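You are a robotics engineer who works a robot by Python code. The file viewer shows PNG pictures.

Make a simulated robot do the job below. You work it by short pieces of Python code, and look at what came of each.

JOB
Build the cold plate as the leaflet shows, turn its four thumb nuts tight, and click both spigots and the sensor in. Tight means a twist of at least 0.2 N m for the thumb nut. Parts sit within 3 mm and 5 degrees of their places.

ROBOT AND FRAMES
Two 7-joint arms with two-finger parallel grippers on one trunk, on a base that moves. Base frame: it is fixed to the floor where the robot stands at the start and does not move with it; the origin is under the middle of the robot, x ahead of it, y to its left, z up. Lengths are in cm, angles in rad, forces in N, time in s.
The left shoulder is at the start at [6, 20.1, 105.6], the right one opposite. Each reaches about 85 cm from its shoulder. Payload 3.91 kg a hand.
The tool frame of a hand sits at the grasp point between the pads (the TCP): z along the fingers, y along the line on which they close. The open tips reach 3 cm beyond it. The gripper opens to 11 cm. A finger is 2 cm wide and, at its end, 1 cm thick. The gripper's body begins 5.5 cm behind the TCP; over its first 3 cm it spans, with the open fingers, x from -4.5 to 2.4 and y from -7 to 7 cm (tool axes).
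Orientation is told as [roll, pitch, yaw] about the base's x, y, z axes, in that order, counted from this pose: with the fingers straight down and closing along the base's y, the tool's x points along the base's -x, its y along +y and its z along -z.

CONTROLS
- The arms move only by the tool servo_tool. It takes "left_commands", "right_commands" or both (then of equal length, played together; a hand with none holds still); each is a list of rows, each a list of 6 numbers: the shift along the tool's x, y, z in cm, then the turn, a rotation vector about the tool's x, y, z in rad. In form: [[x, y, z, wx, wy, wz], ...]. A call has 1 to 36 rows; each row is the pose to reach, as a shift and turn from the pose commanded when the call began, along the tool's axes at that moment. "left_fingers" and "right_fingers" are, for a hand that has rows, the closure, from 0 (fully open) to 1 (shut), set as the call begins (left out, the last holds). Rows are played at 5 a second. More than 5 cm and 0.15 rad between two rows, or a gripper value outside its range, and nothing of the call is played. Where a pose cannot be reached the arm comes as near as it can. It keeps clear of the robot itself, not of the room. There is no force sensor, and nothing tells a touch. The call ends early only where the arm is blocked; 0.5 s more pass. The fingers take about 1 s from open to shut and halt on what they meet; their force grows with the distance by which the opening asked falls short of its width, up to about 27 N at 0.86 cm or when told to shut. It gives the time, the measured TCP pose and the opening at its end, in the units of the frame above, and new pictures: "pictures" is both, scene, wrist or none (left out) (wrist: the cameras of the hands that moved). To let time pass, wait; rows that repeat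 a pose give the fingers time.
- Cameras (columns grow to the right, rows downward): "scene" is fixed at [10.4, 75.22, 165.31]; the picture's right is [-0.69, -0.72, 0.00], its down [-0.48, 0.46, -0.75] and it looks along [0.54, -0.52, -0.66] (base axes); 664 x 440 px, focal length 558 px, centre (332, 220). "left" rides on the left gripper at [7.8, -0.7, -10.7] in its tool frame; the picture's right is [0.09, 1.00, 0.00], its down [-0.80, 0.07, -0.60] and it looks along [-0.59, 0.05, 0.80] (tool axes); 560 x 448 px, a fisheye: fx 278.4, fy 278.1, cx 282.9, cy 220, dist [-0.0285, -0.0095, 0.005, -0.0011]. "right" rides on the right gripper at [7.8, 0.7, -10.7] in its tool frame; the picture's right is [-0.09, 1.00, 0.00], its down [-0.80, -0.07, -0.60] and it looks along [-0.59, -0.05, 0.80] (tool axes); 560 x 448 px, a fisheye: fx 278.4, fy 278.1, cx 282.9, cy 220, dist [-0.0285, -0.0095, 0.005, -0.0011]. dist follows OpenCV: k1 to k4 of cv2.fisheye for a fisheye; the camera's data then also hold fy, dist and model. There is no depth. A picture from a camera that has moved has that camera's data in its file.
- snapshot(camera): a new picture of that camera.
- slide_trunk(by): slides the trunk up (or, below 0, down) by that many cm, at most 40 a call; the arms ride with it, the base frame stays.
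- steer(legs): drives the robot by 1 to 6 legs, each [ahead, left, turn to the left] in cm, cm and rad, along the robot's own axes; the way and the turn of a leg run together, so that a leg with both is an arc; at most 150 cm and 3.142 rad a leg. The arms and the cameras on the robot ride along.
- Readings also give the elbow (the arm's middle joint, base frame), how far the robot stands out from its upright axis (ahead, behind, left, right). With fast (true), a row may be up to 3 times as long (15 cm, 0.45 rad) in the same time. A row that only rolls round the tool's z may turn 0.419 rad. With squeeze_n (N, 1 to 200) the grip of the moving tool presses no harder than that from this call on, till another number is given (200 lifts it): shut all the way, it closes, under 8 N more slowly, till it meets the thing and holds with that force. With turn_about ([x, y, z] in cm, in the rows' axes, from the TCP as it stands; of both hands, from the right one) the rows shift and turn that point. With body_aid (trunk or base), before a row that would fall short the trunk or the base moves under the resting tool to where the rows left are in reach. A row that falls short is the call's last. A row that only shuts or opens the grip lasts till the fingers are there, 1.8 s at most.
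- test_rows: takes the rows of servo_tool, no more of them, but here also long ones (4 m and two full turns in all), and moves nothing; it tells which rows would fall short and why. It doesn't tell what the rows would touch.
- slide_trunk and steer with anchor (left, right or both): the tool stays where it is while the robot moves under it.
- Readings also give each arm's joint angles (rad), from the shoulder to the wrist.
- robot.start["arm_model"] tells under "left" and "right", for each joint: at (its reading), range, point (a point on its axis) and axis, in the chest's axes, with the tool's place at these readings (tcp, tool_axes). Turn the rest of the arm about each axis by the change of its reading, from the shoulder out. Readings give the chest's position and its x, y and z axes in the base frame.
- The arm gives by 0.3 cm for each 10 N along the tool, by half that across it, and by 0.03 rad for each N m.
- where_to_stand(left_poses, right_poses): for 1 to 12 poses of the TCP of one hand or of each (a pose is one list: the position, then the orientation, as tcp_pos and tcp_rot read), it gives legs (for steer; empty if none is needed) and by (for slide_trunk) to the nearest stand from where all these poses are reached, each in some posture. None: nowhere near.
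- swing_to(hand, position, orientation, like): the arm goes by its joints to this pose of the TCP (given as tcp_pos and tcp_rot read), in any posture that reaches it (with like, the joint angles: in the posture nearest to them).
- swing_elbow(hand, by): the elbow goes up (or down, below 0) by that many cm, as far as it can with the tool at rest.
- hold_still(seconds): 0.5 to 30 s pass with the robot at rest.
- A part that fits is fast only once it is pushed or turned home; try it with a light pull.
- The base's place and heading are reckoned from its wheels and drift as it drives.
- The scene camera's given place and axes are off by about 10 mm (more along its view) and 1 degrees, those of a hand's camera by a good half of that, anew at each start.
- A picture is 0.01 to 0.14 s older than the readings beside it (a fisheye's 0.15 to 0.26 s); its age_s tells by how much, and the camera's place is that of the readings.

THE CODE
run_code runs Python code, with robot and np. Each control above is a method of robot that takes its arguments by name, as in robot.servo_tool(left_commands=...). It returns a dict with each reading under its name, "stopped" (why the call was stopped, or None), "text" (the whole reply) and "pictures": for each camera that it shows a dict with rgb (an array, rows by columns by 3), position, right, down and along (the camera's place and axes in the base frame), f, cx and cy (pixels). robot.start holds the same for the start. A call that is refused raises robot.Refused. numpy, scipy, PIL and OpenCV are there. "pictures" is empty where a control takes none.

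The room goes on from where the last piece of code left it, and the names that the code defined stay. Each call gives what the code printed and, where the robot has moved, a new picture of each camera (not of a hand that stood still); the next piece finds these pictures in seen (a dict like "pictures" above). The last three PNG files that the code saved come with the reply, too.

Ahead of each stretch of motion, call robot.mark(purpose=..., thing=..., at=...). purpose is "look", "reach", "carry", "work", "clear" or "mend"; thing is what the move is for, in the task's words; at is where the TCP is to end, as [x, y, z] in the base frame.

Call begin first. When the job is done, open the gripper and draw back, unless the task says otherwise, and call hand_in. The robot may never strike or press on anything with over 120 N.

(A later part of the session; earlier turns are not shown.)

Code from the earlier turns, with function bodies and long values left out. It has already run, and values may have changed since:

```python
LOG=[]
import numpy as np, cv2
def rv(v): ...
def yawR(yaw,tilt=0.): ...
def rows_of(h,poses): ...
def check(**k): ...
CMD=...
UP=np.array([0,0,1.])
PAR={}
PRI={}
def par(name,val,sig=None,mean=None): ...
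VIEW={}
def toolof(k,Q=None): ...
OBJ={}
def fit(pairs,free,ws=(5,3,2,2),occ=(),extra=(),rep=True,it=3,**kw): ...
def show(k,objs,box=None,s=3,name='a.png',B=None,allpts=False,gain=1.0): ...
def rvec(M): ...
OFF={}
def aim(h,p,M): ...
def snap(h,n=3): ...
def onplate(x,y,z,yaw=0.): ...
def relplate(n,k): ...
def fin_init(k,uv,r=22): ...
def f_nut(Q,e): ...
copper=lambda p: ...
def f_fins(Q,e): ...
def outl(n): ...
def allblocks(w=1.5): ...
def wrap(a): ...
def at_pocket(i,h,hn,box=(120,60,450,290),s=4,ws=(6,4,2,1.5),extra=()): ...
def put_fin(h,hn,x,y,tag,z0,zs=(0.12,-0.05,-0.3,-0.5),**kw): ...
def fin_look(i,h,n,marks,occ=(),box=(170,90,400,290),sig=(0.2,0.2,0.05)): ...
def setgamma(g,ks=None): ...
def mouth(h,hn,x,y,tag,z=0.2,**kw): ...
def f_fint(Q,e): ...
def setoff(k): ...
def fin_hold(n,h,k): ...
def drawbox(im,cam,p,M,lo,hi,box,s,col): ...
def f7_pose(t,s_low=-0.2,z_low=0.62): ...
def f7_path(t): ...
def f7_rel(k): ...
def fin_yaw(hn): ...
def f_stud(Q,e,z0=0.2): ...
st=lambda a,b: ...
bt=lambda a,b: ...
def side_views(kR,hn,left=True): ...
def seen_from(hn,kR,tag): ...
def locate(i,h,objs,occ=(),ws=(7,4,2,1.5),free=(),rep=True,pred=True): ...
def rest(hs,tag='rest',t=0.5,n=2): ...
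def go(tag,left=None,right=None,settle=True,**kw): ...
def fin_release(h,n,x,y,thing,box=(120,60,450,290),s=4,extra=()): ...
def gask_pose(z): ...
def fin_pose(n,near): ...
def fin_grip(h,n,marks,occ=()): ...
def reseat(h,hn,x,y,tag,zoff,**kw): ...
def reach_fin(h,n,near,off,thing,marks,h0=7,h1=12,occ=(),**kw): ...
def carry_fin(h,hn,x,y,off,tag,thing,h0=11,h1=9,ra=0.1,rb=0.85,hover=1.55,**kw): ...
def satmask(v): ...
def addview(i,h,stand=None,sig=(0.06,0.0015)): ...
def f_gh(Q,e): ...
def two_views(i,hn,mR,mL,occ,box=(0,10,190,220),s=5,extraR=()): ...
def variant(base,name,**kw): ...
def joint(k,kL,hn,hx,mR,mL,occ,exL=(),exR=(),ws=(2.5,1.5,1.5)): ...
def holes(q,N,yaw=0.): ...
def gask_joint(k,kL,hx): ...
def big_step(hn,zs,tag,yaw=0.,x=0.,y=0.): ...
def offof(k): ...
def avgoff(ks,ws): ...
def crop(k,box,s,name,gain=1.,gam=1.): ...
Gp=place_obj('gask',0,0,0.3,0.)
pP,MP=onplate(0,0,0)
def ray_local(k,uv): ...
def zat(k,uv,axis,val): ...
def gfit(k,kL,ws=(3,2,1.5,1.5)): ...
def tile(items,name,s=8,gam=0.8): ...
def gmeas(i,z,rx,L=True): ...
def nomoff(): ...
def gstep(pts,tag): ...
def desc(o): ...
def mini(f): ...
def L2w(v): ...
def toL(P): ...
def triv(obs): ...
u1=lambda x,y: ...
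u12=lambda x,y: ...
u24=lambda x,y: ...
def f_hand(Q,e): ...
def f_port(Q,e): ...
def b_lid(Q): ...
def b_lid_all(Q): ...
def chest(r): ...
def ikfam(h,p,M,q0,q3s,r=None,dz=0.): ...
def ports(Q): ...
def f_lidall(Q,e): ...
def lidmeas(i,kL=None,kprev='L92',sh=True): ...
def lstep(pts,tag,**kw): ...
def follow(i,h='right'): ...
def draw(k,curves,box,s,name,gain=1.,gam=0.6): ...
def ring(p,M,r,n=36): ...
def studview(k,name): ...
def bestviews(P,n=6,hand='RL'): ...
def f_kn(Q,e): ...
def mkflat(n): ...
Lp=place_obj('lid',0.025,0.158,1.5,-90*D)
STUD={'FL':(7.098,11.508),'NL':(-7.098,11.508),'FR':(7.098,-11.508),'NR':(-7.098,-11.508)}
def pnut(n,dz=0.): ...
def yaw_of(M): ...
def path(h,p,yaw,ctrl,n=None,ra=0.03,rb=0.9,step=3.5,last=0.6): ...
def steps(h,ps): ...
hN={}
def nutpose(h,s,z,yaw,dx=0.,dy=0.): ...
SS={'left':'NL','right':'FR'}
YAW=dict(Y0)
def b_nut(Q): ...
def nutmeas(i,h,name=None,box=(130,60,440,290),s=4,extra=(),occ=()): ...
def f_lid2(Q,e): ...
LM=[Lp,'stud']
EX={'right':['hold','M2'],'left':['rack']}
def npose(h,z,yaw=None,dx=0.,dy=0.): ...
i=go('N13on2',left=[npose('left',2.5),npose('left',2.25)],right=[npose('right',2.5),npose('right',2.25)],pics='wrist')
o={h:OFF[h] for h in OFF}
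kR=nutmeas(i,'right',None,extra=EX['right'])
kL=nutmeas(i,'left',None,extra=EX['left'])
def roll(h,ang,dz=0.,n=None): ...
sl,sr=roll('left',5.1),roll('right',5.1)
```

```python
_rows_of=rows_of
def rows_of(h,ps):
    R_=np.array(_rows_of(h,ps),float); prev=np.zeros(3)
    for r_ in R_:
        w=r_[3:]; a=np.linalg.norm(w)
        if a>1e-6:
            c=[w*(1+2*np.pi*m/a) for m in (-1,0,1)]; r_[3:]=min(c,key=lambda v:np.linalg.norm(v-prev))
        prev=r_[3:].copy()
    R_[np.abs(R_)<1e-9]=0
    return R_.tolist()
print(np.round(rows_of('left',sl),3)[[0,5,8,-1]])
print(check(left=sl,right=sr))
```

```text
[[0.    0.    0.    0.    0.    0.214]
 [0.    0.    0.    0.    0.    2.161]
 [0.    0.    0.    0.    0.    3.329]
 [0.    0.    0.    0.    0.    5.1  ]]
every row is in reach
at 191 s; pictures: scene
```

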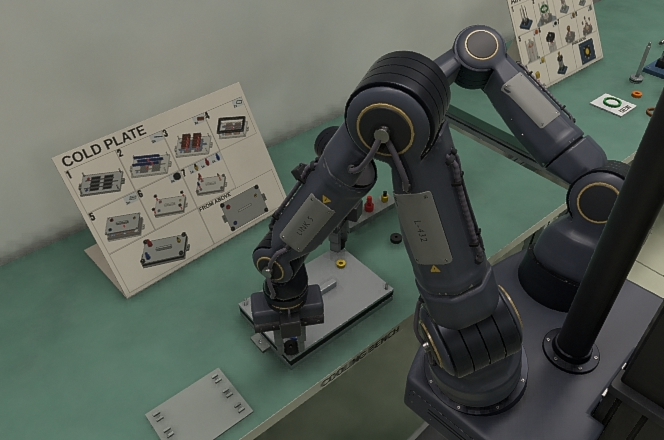

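```python
robot.mark(purpose='work',thing='turn the far-right and near-left thumb nuts',at=[float(v) for v in CMD['right'][0]])
i=go('N13turn1',left=sl,right=sr); YAW={h:YAW[h]-5.1 for h in YAW}
o={h:OFF[h] for h in OFF}
kR=nutmeas(i,'right','a.png',extra=EX['right']); kL=nutmeas(i,'left','b.png',extra=EX['left'])
OFF.update(o)
tile([(kR,(285,190),35),(kL,(286,197),35)],'c.png',gam=0.6)
print({a:LOG[-1]['r'][a] for a in LOG[-1]['r'] if 'allow' in a or 'elbow' in a})
```

```text
123 N13turn1 left n 15 tcp [55.45 40.75 89.32] rot [ 0.002 -0.001 -2.553] err [-0.076  0.259  0.3  ] [0.002 0.003 0.001] gap 2.31 q [0.469, 0.244, 0.14, 2.248, -0.642, 0.632, -2.374] zc 105.52
123 N13turn1 right n 15 tcp [67.91 16.76 89.37] rot [-0.005  0.003 -1.602] err [-0.042  0.079  0.142] [ 0.005  0.001 -0.004] gap 2.33 q [-0.808, 0.977, -0.276, 1.527, -0.065, 0.864, 2.279] zc 105.52
R123 lidp:85/0.52 stud:7/0.33 hold:5/0.21
R123 true- cam [ 0.08 -0.18 -0.19] [ 1.1  6.1 13.9] | read [-0.1  -0.11 -0.07] [ 0.   3.1 15.5] | cmd [-0.14 -0.03  0.07] [ 5.   3.6 11.9]
R123 M3h:33/0.17
right nut-stud [-0.058 -0.079  2.339] tilt [-0.01   0.012] sd [0.006 0.01  0.017] inhand [-0.067 -0.014  3.653  0.002  0.01  -0.   ]
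L123 lidp:124/0.83 stud:9/1.59 rack:5/0.95
L123 true- cam [ 0.02  0.24 -0.06] [ 4.1  1.1 -3.2] | read [ 0.06  0.   -0.11] [ 4.4  4.4 -2.8] | cmd [-0.02  0.26  0.19] [ 6.4  7.9 -1.9]
L123 M1h:25/0.15
left nut-stud [0.107 0.111 2.364] tilt [ 0.006 -0.001] sd [0.01  0.008 0.015] inhand [-0.009 -0.01   3.544 -0.001  0.002 -0.   ]
{'left_elbow': [37.21, 43.9, 134.79], 'right_elbow': [49.38, 1.58, 130.44], "left joints allow a turn about the tool's z of": [0.698, -6.283], "right joints allow a turn about the tool's z of": [1.396, -5.934]}
at 194 s; pictures: scene, right, left, a.png, b.png, c.png
```

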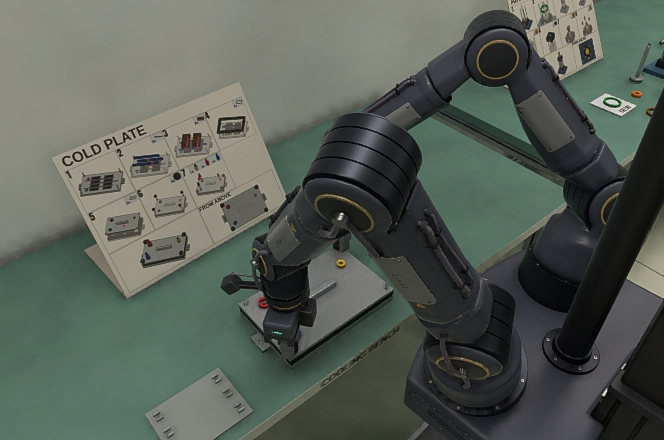

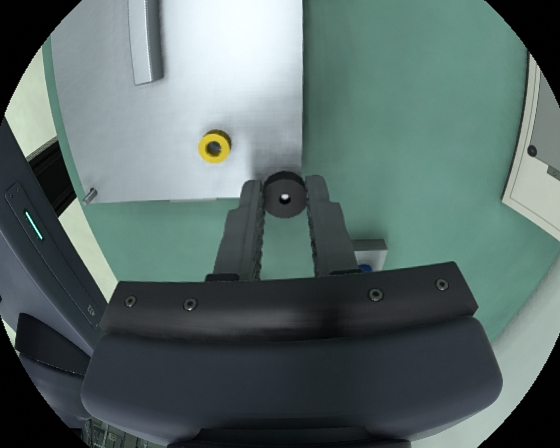

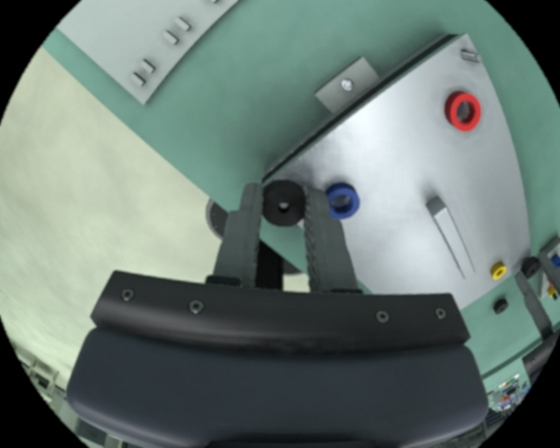

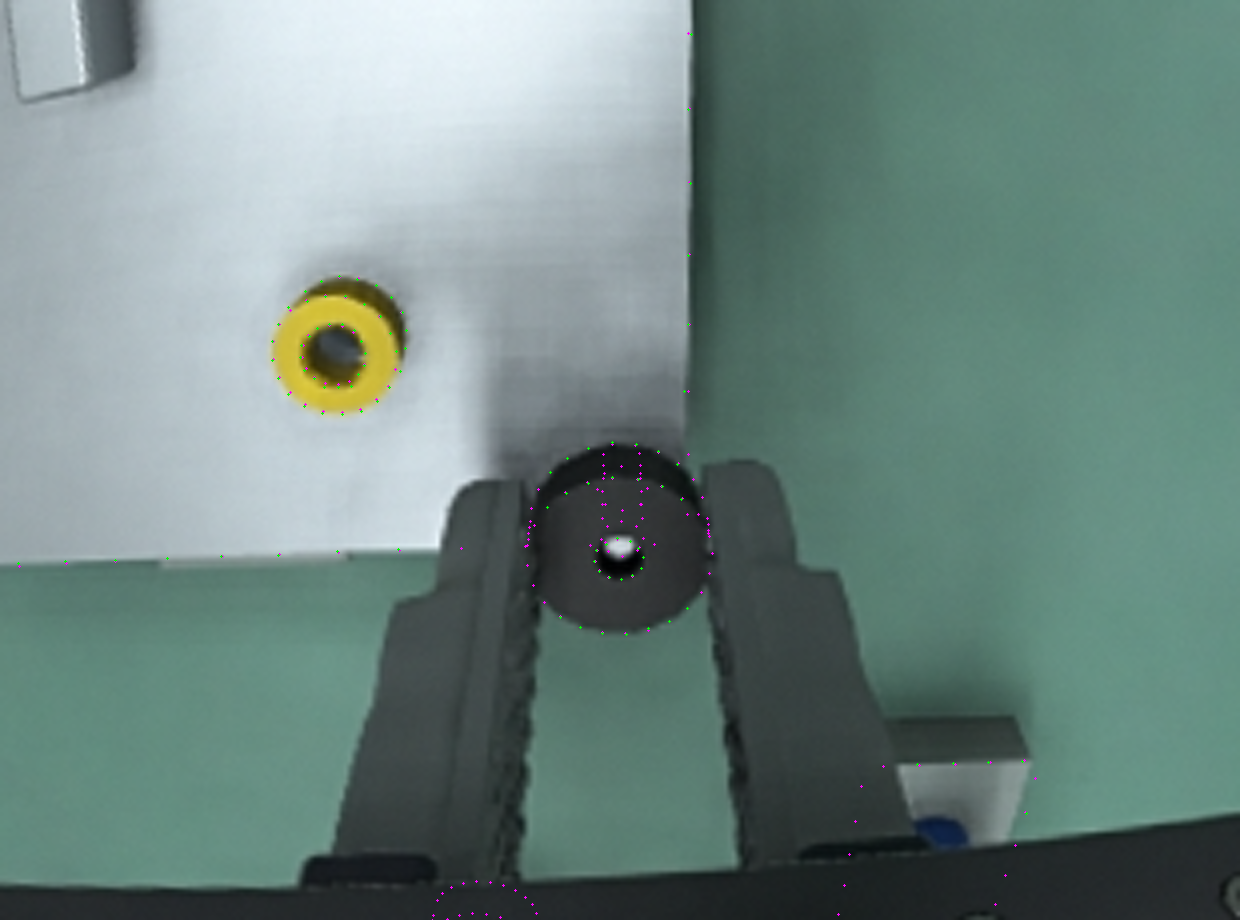

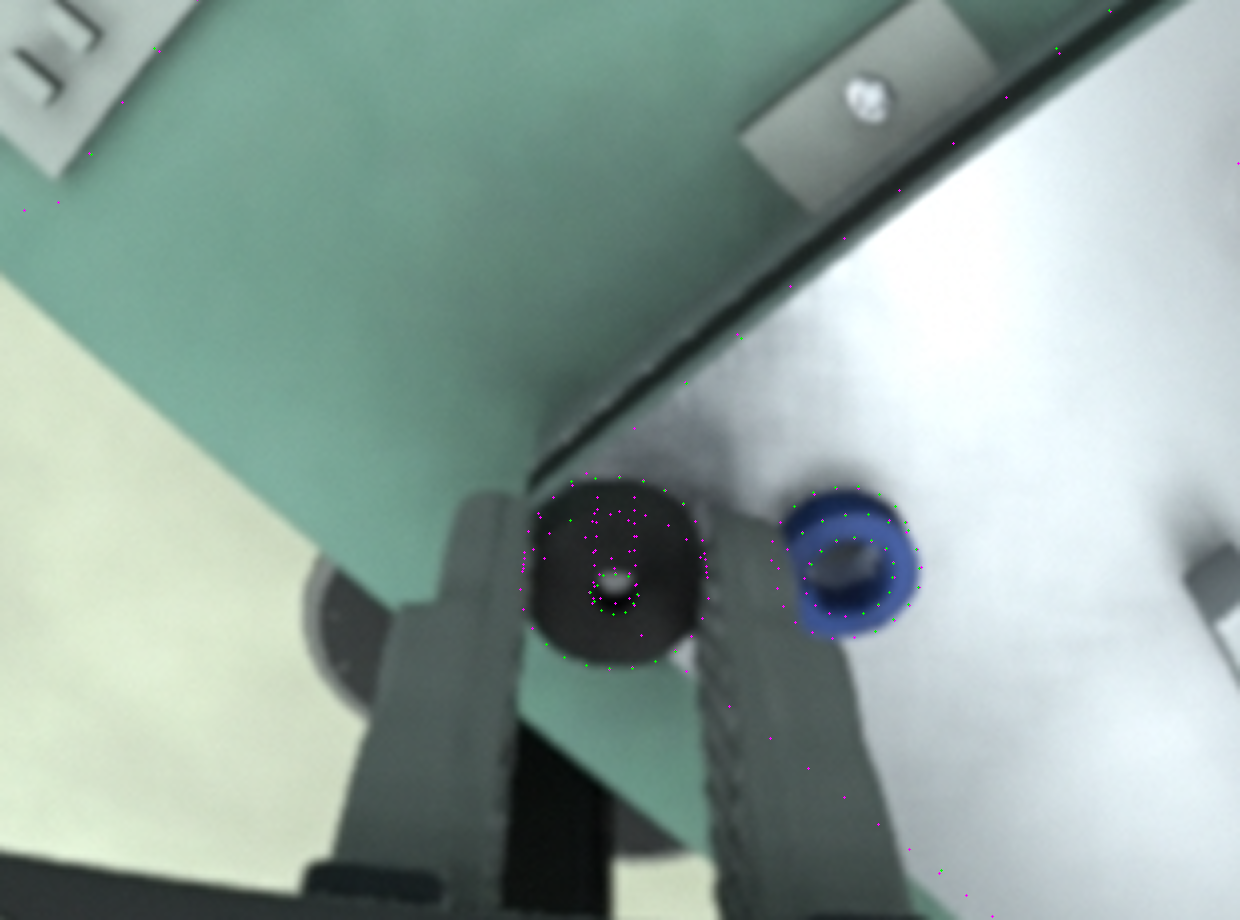

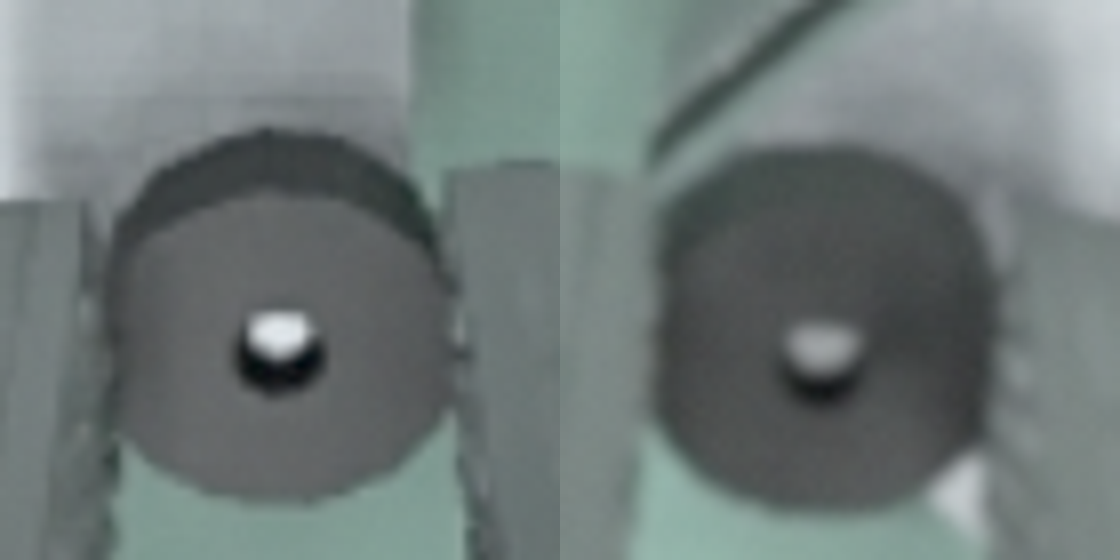

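```python
def nutsnap(h,name=None,box=(130,60,440,290),s=4,held=True,occ=(),extra=None):
    k=snap(h,2); n=hN[h]; ob=variant(n,n+'o',boxes=b_nut); ex=list(EX[h] if extra is None else extra)
    PRI['n'+k]=(PRI['n'+k][0],np.array([0.15]*3+[0.004]*3))
    B,sd=fit([(k,o) for o in LM+ex],['n'+k],ws=(6,4,3,2,1.5,1.5),occ=[Lp,Gp,ob]+list(occ),rep=True)
    VIEW[k]['B']=B
    Bn=[]
    if held:
        Bn,sn=fit([(k,n)],[n],ws=(3,2,1.5),rep=False)
        q,N=relplate(n,k); p,M=toolof(k); v=VIEW[k]
        print(h,'nut-stud',q-np.r_[STUD[SS[h]],0],'inhand',PAR[n][:3],'tip z',round((MP.T@(p-pP))[2]-2.987,2),'true-read',p-v['pr'],rvec(M@v['Mr'].T),'true-cmd',*offof(k))
    if name: show(k,LM+[n]+ex,box,s,name,B=B+Bn)
    return k
kR=nutsnap('right'); kL=nutsnap('left','b.png',box=(60,0,560,300),s=3)
print(check(left=roll('left',-4.4,0.1),right=roll('right',-4.4,-0.1)))
```

```text
R124 lidp:86/0.34 stud:7/0.62 hold:5/0.38
right nut-stud [-0.013 -0.011  2.416] inhand [-0.067 -0.012  3.653] tip z 3.08 true-read [-0.079 -0.054  0.004] [ 0.001 -0.004  0.025] true-cmd [-0.122  0.025  0.146] [ 0.006 -0.003  0.022]
L125 lidp:98/0.51 stud:6/0.76 rack:4/0.85
left nut-stud [0.132 0.152 2.408] inhand [ 0.001 -0.01   3.537] tip z 2.96 true-read [ 0.065  0.077 -0.07 ] [-0.007  0.001 -0.001] true-cmd [-0.011  0.336  0.23 ] [-0.005  0.005  0.   ]
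every row is in reach
at 194 s; pictures: scene, b.png
```

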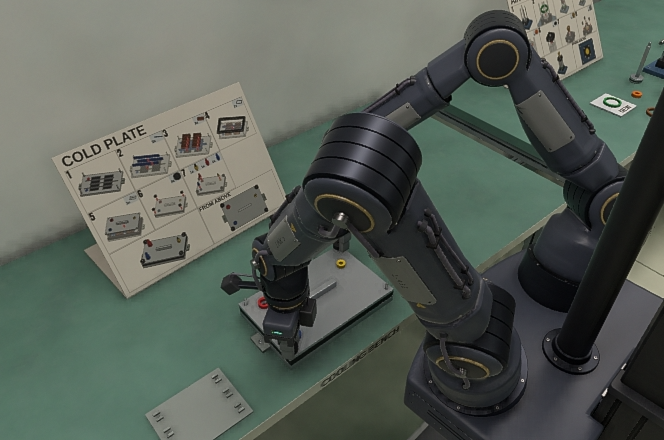

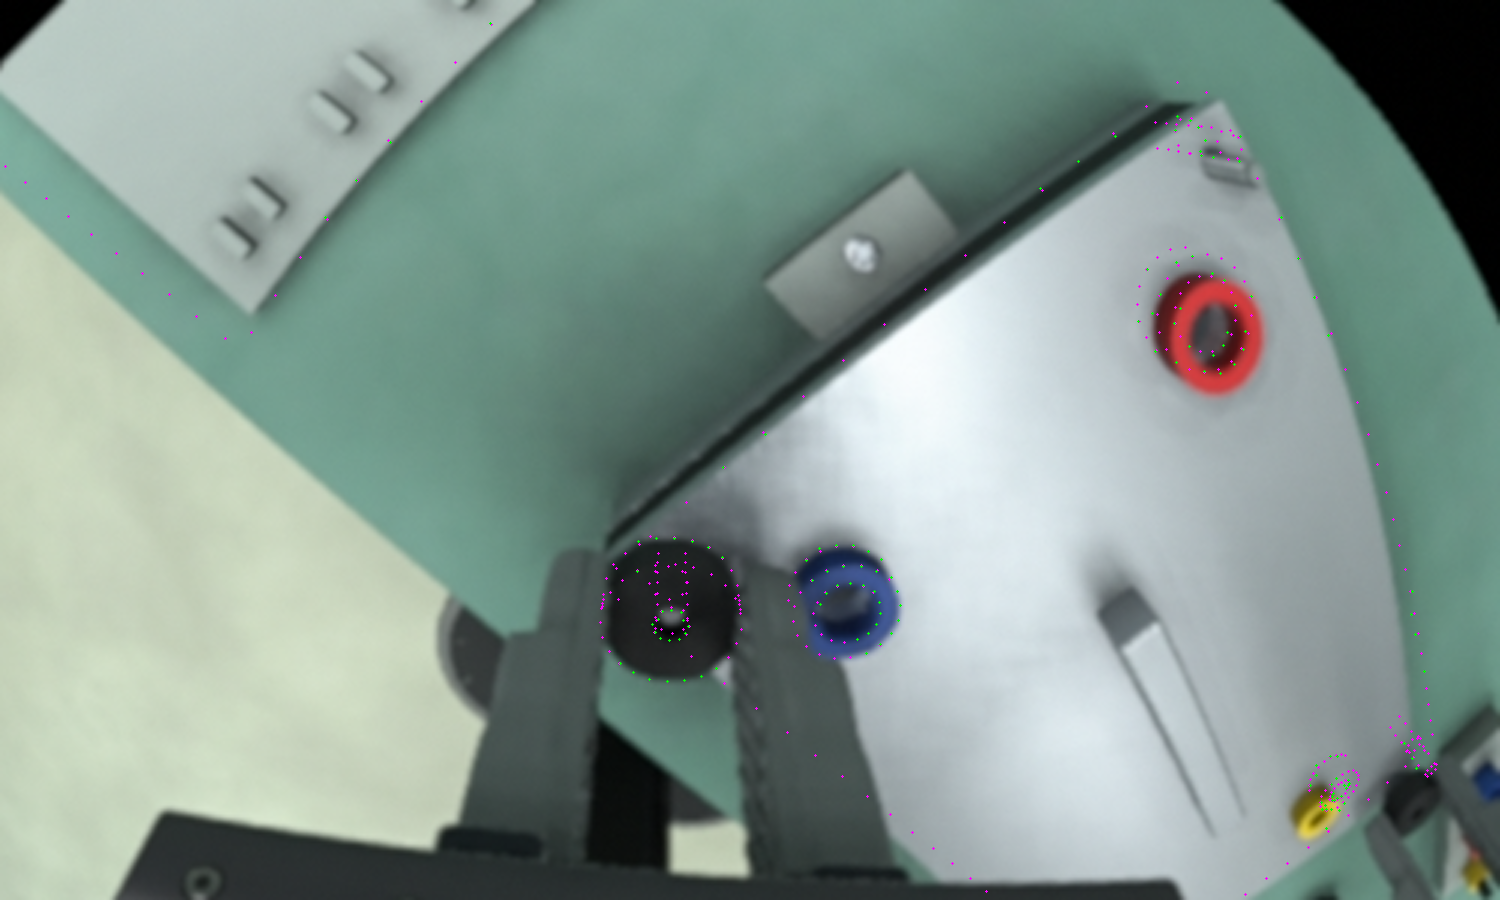

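```python
def nutfit(k,h,name=None,box=(60,0,560,300),s=3,held=True,occ=(),extra=None,yaws=(0,0.02,0.04,0.07,-0.02,-0.04,-0.07)):
    n=hN[h]; ob=variant(n,n+'o',boxes=b_nut); ex=list(EX[h] if extra is None else extra); best=None
    PRI['n'+k]=(np.zeros(6),np.array([0.15]*3+[0.004,0.004,0.05]))
    for y in yaws:
        PAR['n'+k]=np.array([0,0,0,0,0,y],float)
        B,sd=fit([(k,o) for o in LM+ex],['n'+k],ws=(5,3,2,1.5),occ=[Lp,Gp,ob]+list(occ),rep=False)
        sc=sum(int(np.sum(np.abs(b['f'](PAR))*0.35<0.4)) for b in B)
        if best is None or sc>best[0]: best=(sc,PAR['n'+k].copy(),B)
    PAR['n'+k]=best[1]; B=best[2]; Bn=[]
    print(k,[(b['o'],len(b['I']),round(float(np.median(np.abs(b['f'](PAR)))*.35*1.48),2)) for b in B])
    p,M=toolof(k); v=VIEW[k]; pl=MP.T@(p-pP)
    if held:
        Bn,sn=fit([(k,n)],[n],ws=(3,2,1.5),rep=False); q,N=relplate(n,k); print(h,'nut-stud',q-np.r_[STUD[SS[h]],0],'inhand',PAR[n][:3])
    print('  tip',pl-np.r_[STUD[SS[h]],2.987],'true-read',p-v['pr'],rvec(M@v['Mr'].T),'true-cmd',*offof(k))
    if name: show(k,LM+([n] if held else [])+ex,box,s,name,B=B+Bn)
    return k
nutfit('R124','right','a.png'); nutfit('L125','left','b.png')
```

```text
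R124 [('lidp', 86, 0.36), ('stud', 8, 0.42), ('hold', 5, 0.66)]
right nut-stud [-0.008 -0.001  2.419] inhand [-0.067 -0.012  3.653]
  tip [0.002 0.049 3.085] true-read [-0.075 -0.046  0.007] [ 0.002 -0.005  0.027] true-cmd [-0.118  0.032  0.149] [ 0.007 -0.004  0.023]
L125 [('lidp', 174, 0.24), ('stud', 8, 0.4), ('rack', 19, 0.11)]
left nut-stud [-0.035  0.023  2.449] inhand [ 0.    -0.01   3.537]
  tip [-0.015  0.024  3.   ] true-read [-0.101 -0.063 -0.028] [0.    0.004 0.061] true-cmd [-0.177  0.196  0.271] [0.002 0.008 0.062]
at 194 s; pictures: a.png, b.png
```

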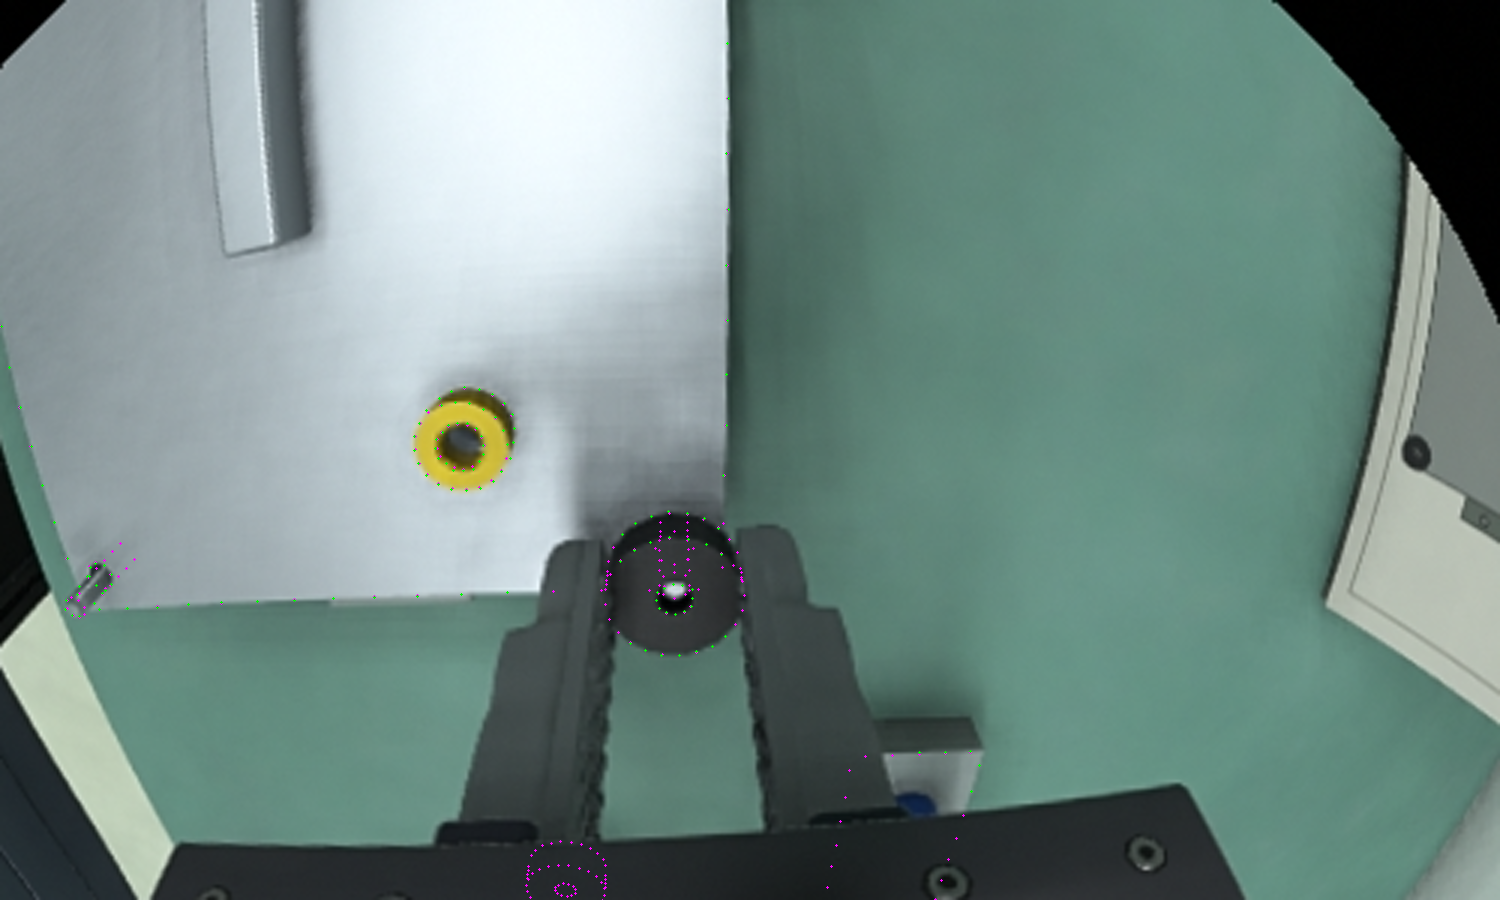

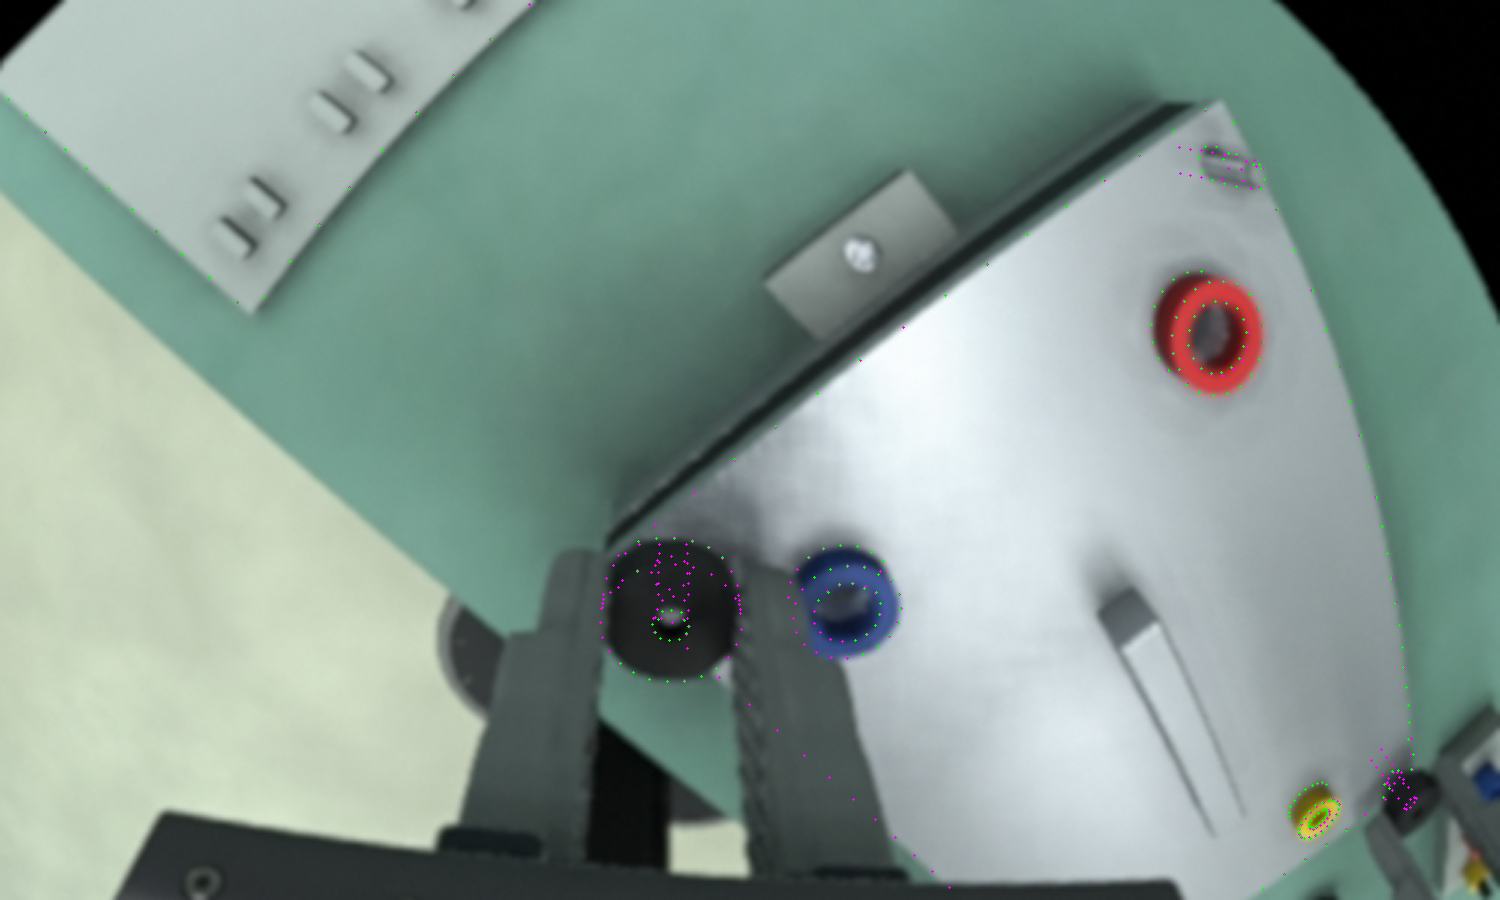

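```python
YS={'left':2.9,'right':3.7}; AST=5.8
NZ={'left':2.44,'right':2.42}; PITCH=0.125
OFF['left']=(np.array([-0.15,0.16,0.0]),rv([0.003,0.004,0.003])); OFF['right']=(np.array([-0.1,0.0,0.0]),rv([0.002,-0.003,-0.001]))
def tipz(h):
    top=NZ[h]+1.377
    return max(3.1,top-0.8) if h=='left' else top-0.85
def tcp_at(h,tz,yaw): return aim(h,onplate(*STUD[SS[h]],tz+2.987)[0],yawR(yaw))
def rollto(h,p1,yaw1,n,hold=0,early=False):
    """roll about the tool axis to yaw1 while the TCP goes to p1; with hold rows first"""
    p0,M0=CMD[h]; ang=YAW[h]-yaw1
    w=np.ones(n); w[0]=0.55; w[-1]=0.55; t=np.cumsum(w)/w.sum()
    pre=[((p1 if early else p0),M0)]*hold
    return pre+[((p1 if early else p0+(p1-p0)*a),M0@rv([0,0,ang*a])) for a in t]
def nrows(a): return int(np.ceil(abs(a)/0.41+0.9))
def windback(hs,tag):
    n=max(nrows(YS[h]-YAW[h]) for h in hs)
    ps={h:rollto(h,tcp_at(h,tipz(h),YS[h])[0],YS[h],n,hold=3,early=True) for h in hs}
    t=check(**ps)
    if 'every row' not in str(t): print(t); return None
    robot.mark(purpose='work',thing='thumb nuts: let go and wind the wrist back for the next turn',at=[float(v) for v in ps[hs[-1]][-1][0]])
    i=go(tag,**ps,**{h[0]+'f':3.7 for h in hs},pics='wrist')
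    for h in hs: YAW[h]=YS[h]
    return i
def onstud(s,z):
    n='K'+s; par(n,[0,0,z],[0.02,0.02,0.4])
    def pose(Q,k):
        p,M=OBJ['plate']['pose'](Q,k); return p+M@(np.r_[STUD[s],Q['plateD'][2]]+Q[n]),M
    OBJ[n]=dict(names=[n,'knD','plate','plateD','zt'],fn=f_kn,pose=pose,along=0.4,thr=0.8,boxes=lambda Q:[(c,np.array(h)*0.0+0.001) for c,h in b_nut(Q)])
    OBJ[n+'o']=dict(OBJ[n],boxes=b_nut); return n
def nutz(i,h,name=None,box=(200,120,370,260),s=6,yaws=(0,0.03,0.06,-0.03,-0.06)):
    k=addview(i,h,sig=(0.15,0.004)); n=onstud(SS[h],NZ[h]); ex=list(EX[h]); best=None
    PRI['n'+k]=(np.zeros(6),np.array([0.15]*3+[0.004,0.004,0.05])); occ=[Lp,Gp,n+'o']+[a+'o' for a in DONE]
    for y in yaws:
        PAR['n'+k]=np.array([0,0,0,0,0,y],float)
        B,sd=fit([(k,o) for o in LM+ex],['n'+k],ws=(5,3,2,1.5),occ=occ,rep=False)
        sc=sum(int(np.sum(np.abs(b['f'](PAR))*0.35<0.4)) for b in B)
        if best is None or sc>best[0]: best=(sc,PAR['n'+k].copy(),B)
    PAR['n'+k]=best[1]; B=best[2]
    Bn,sn=fit([(k,n)],[n],ws=(4,3,2,1.5),rep=False)
    p,M=toolof(k); v=VIEW[k]; pl=MP.T@(p-pP)-np.r_[STUD[SS[h]],2.987]
    print(k,[(b['o'],len(b['I']),round(float(np.median(np.abs(b['f'](PAR)))*.35*1.48),2)) for b in B+Bn])
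    print('  ',h,SS[h],'NUT',PAR[n],'tip',pl,'yawlag',round(rvec(M@v['Mr'].T)[2],3),'true-cmd',offof(k)[0])
    if name: show(k,LM+[n]+ex,box,s,name,B=B+Bn)
    return k,PAR[n][2],pl
DONE=[]
i=windback(['left','right'],'N13back1')
if i: mR=nutz(i,'right','a.png'); mL=nutz(i,'left','b.png')
```

```text
126 N13back1 left n 19 tcp [55.59 40.56 89.52] rot [0.002 0.005 2.899] err [0.078 0.058 0.128] [ 0.001 -0.001  0.003] gap 3.72 q [-0.478, 0.37, -0.946, 2.248, -0.035, 0.522, 2.512] zc 105.55
126 N13back1 right n 19 tcp [67.77 16.57 89.54] rot [ 0.005 -0.005 -2.575] err [-0.159 -0.095  0.301] [-0.005 -0.003  0.007] gap 3.72 q [-0.134, 1.136, 0.789, 1.534, -1.075, 1.239, -2.381] zc 105.55
R126 [('lidp', 131, 0.16), ('hold', 36, 0.08), ('M2', 19, 0.3), ('KFR', 49, 0.31)]
   right FR NUT [ 0.008 -0.004  2.499] tip [-0.045 -0.104  3.107] yawlag -0.024 true-cmd [-0.152 -0.1    0.16 ]
L126 [('lidp', 85, 0.19), ('stud', 8, 0.25), ('rack', 48, 0.12), ('KNL', 41, 0.22)]
   left NL NUT [0.007 0.026 2.494] tip [ 0.173 -0.052  3.155] yawlag -0.043 true-cmd [0.018 0.095 0.055]
at 198 s; pictures: scene, right, left, a.png, b.png
```

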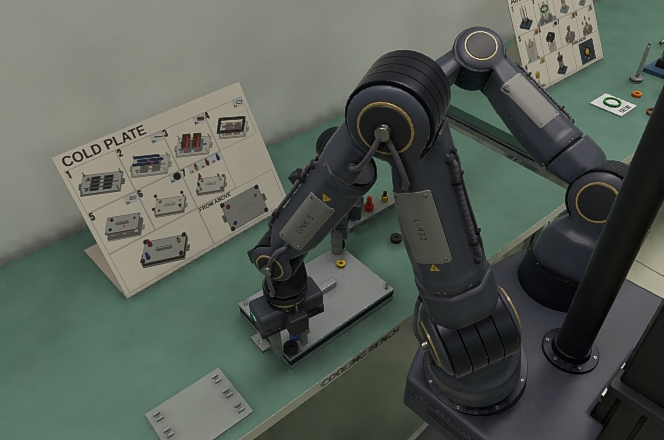

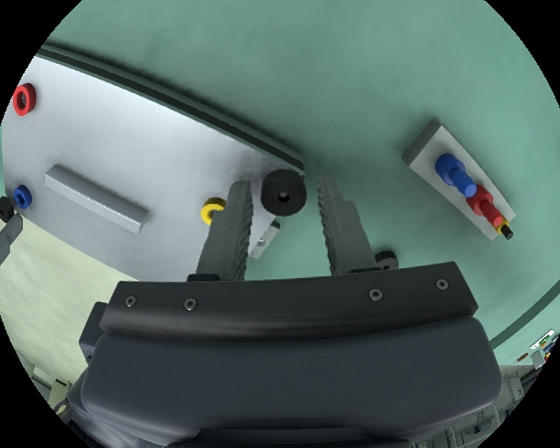

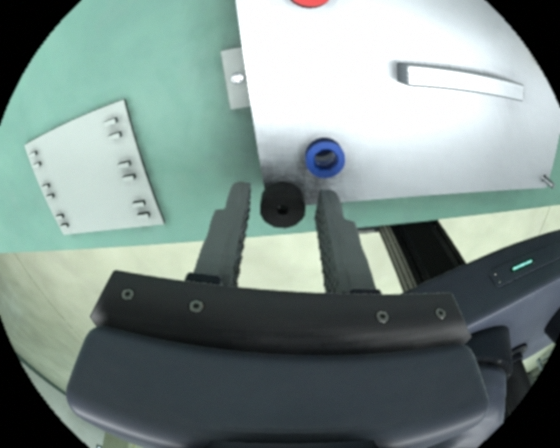

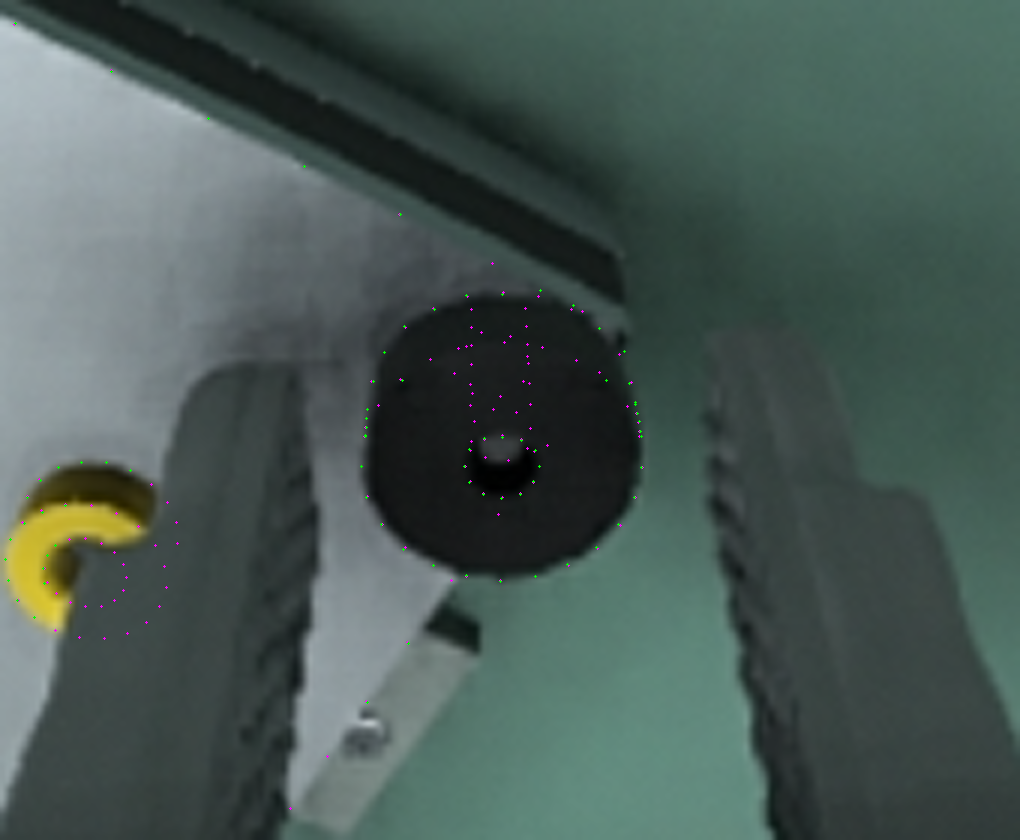

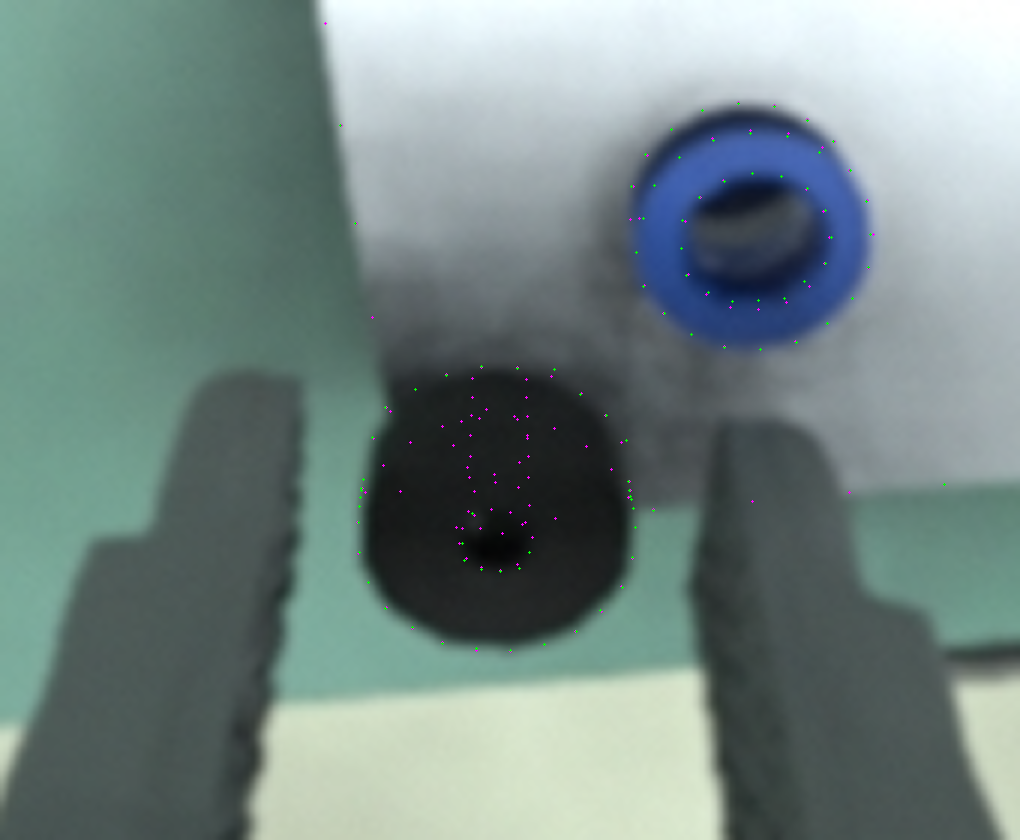

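```python
def stroke(hs,tag,ang=None,meas=None,feed=0.22,gain=0.8):
    ang=ang or {h:AST for h in hs}; n=max(nrows(ang[h]) for h in hs); ps={}
    for h in hs:
        p0,M0=CMD[h]; d=np.zeros(3)
        if meas and h in meas:
            e=meas[h][2]-np.array([0,0,tipz(h)]); d=-gain*(MP@e)
            if h=='left': d[2]=max(d[2],-0.08)
        p1=p0+d; w=np.ones(n); w[0]=0.55; w[-1]=0.55; t=np.cumsum(w)/w.sum()
        ps[h]=[(p1,M0)]*4+[(p1-UP*feed*min(1,0.3+a),M0@rv([0,0,ang[h]*a])) for a in t]
    t=check(**ps)
    if 'every row' not in str(t): print(t); return None
    robot.mark(purpose='work',thing='turn the thumb nuts clockwise',at=[float(v) for v in ps[hs[-1]][-1][0]])
    i=go(tag,**ps,**{h[0]+'f':0 for h in hs},pics='wrist')
    for h in hs: YAW[h]-=ang[h]
    return i
NZ={'left':2.494,'right':2.499}
i=stroke(['left','right'],'N13turn2',meas={'left':mL,'right':mR})
if i: mR=nutz(i,'right','a.png'); mL=nutz(i,'left','b.png')
```

```text
127 N13turn2 left n 21 tcp [55.52 40.78 89.37] rot [ 0.003  0.004 -2.904] err [0.142 0.226 0.242] [ 0.002 -0.001 -0.   ] gap 2.33 q [0.545, 0.246, 0.218, 2.251, -0.672, 0.637, -2.698] zc 105.61
127 N13turn2 right n 21 tcp [67.93 16.69 89.32] rot [-0.007 -0.009 -2.099] err [-0.041 -0.056  0.365] [-0.002  0.006 -0.001] gap 2.44 q [-0.881, 1.005, -0.391, 1.522, 0.065, 0.874, 2.686] zc 105.61
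R127 [('lidp', 83, 0.4), ('stud', 8, 0.6), ('hold', 17, 0.16), ('KFR', 32, 0.4)]
   right FR NUT [-0.048  0.009  2.339] tip [-0.05  -0.006  2.859] yawlag 0.055 true-cmd [-0.193 -0.083  0.197]
L127 [('lidp', 139, 0.78), ('stud', 3, 0.95), ('rack', 19, 0.79), ('KNL', 21, 0.26)]
   left NL NUT [-0.008  0.023  2.249] tip [0.04  0.07  2.923] yawlag 0.068 true-cmd [0.029 0.175 0.087]
at 203 s; pictures: scene, right, left, a.png, b.png
```

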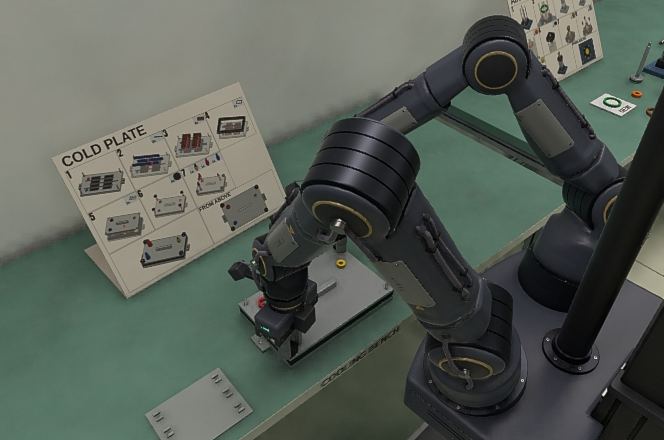

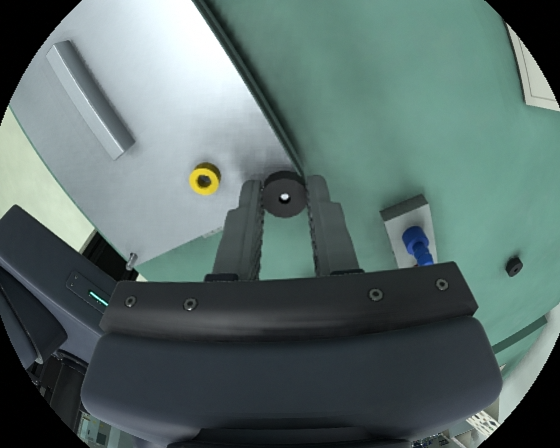

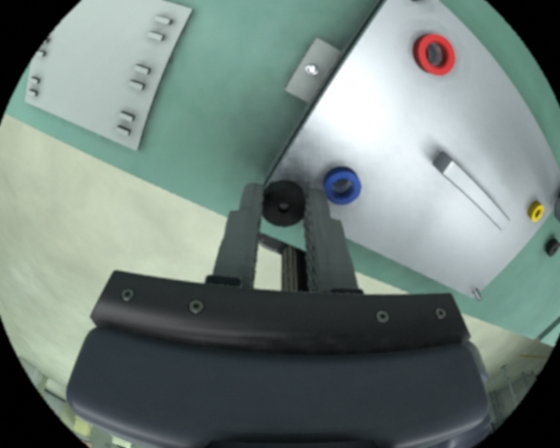

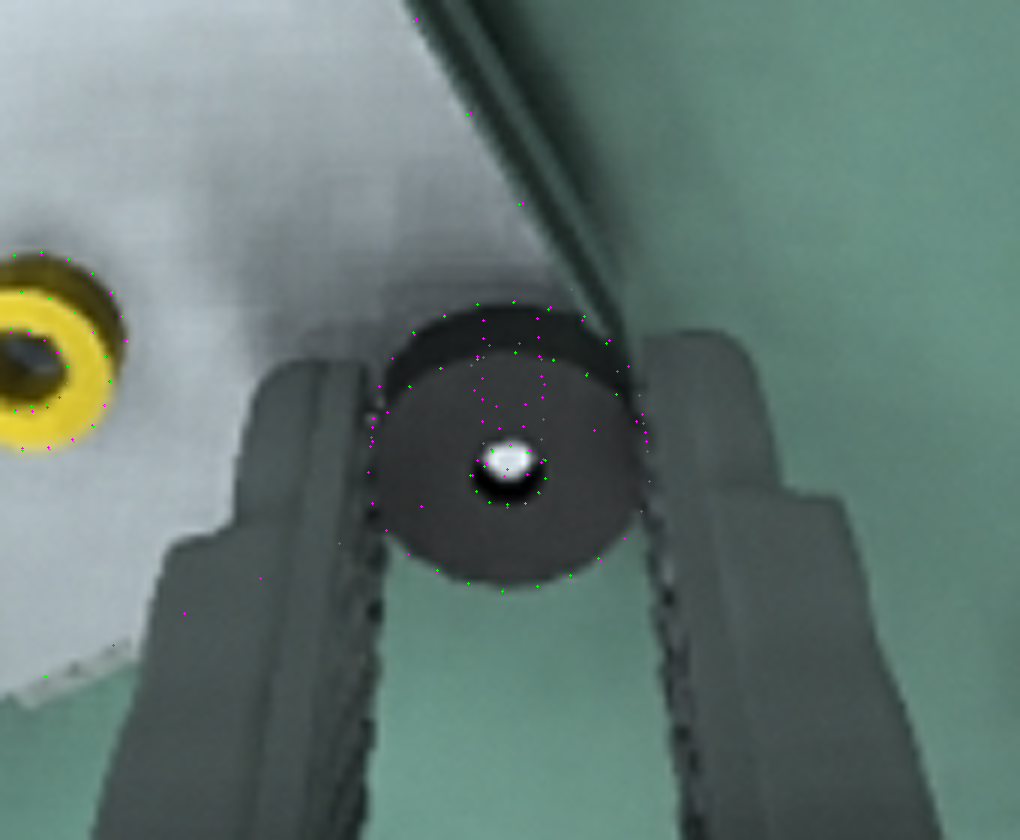

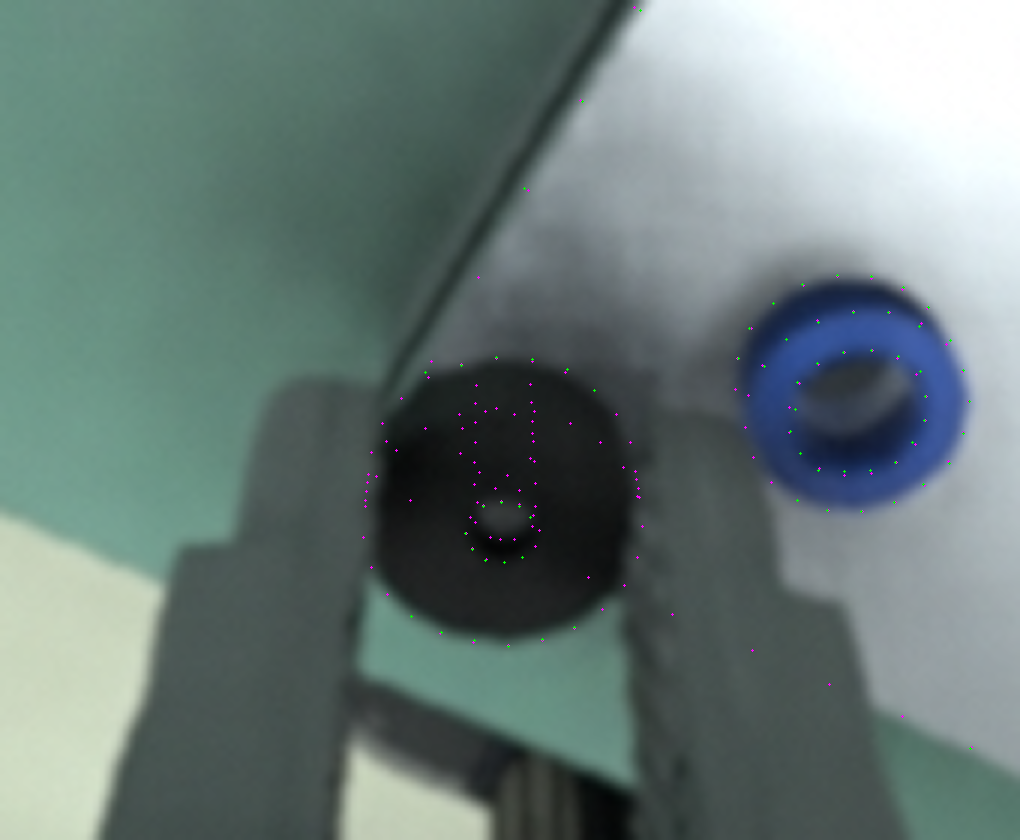

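```python
def windback(hs,tag):
    n=max(nrows(YS[h]-YAW[h]) for h in hs)
    ps={h:rollto(h,tcp_at(h,tipz(h),YS[h])[0],YS[h],n,hold=3,early=True) for h in hs}
    for h in hs: ps[h].append(ps[h][-1])
    t=check(**ps)
    if 'every row' not in str(t): print(t); return None
    robot.mark(purpose='work',thing='thumb nuts: let go and wind the wrist back for the next turn',at=[float(v) for v in ps[hs[-1]][-1][0]])
    i=go(tag,**ps,**{h[0]+'f':3.7 for h in hs},pics='wrist')
    for h in hs: YAW[h]=YS[h]
    return i
NZ={'left':2.36,'right':2.36}
OFF['left']=(np.array([-0.04,0.12,0.03]),OFF['left'][1]); OFF['right']=(np.array([-0.13,-0.07,0.1]),OFF['right'][1])
i=windback(['left','right'],'N13back2')
if i: mR=nutz(i,'right','a.png'); mL=nutz(i,'left','b.png')
```

```text
128 N13back2 left n 21 tcp [55.36 40.58 89.56] rot [0.003 0.003 2.893] err [-0.042  0.038  0.198] [ 0.001  0.002 -0.003] gap 3.74 q [-0.454, 0.356, -0.916, 2.255, -0.073, 0.52, 2.539] zc 105.65
128 N13back2 right n 21 tcp [67.86 16.81 89.18] rot [ 0.    -0.004 -2.58 ] err [-0.099  0.075  0.101] [-0.    -0.001  0.002] gap 3.69 q [-0.134, 1.145, 0.787, 1.531, -1.077, 1.234, -2.377] zc 105.65
R128 [('lidp', 128, 0.18), ('hold', 35, 0.14), ('M2', 14, 0.21), ('KFR', 47, 0.21)]
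   right FR NUT [0.002 0.006 2.401] tip [-0.102  0.07   2.904] yawlag -0.003 true-cmd [-0.226  0.007  0.117]
L128 [('lidp', 78, 0.23), ('stud', 8, 0.43), ('rack', 48, 0.15), ('KNL', 47, 0.39)]
   left NL NUT [0.001 0.024 2.407] tip [-0.061 -0.098  3.12 ] yawlag 0.005 true-cmd [-0.108  0.026  0.05 ]
at 207 s; pictures: scene, right, left, a.png, b.png
```

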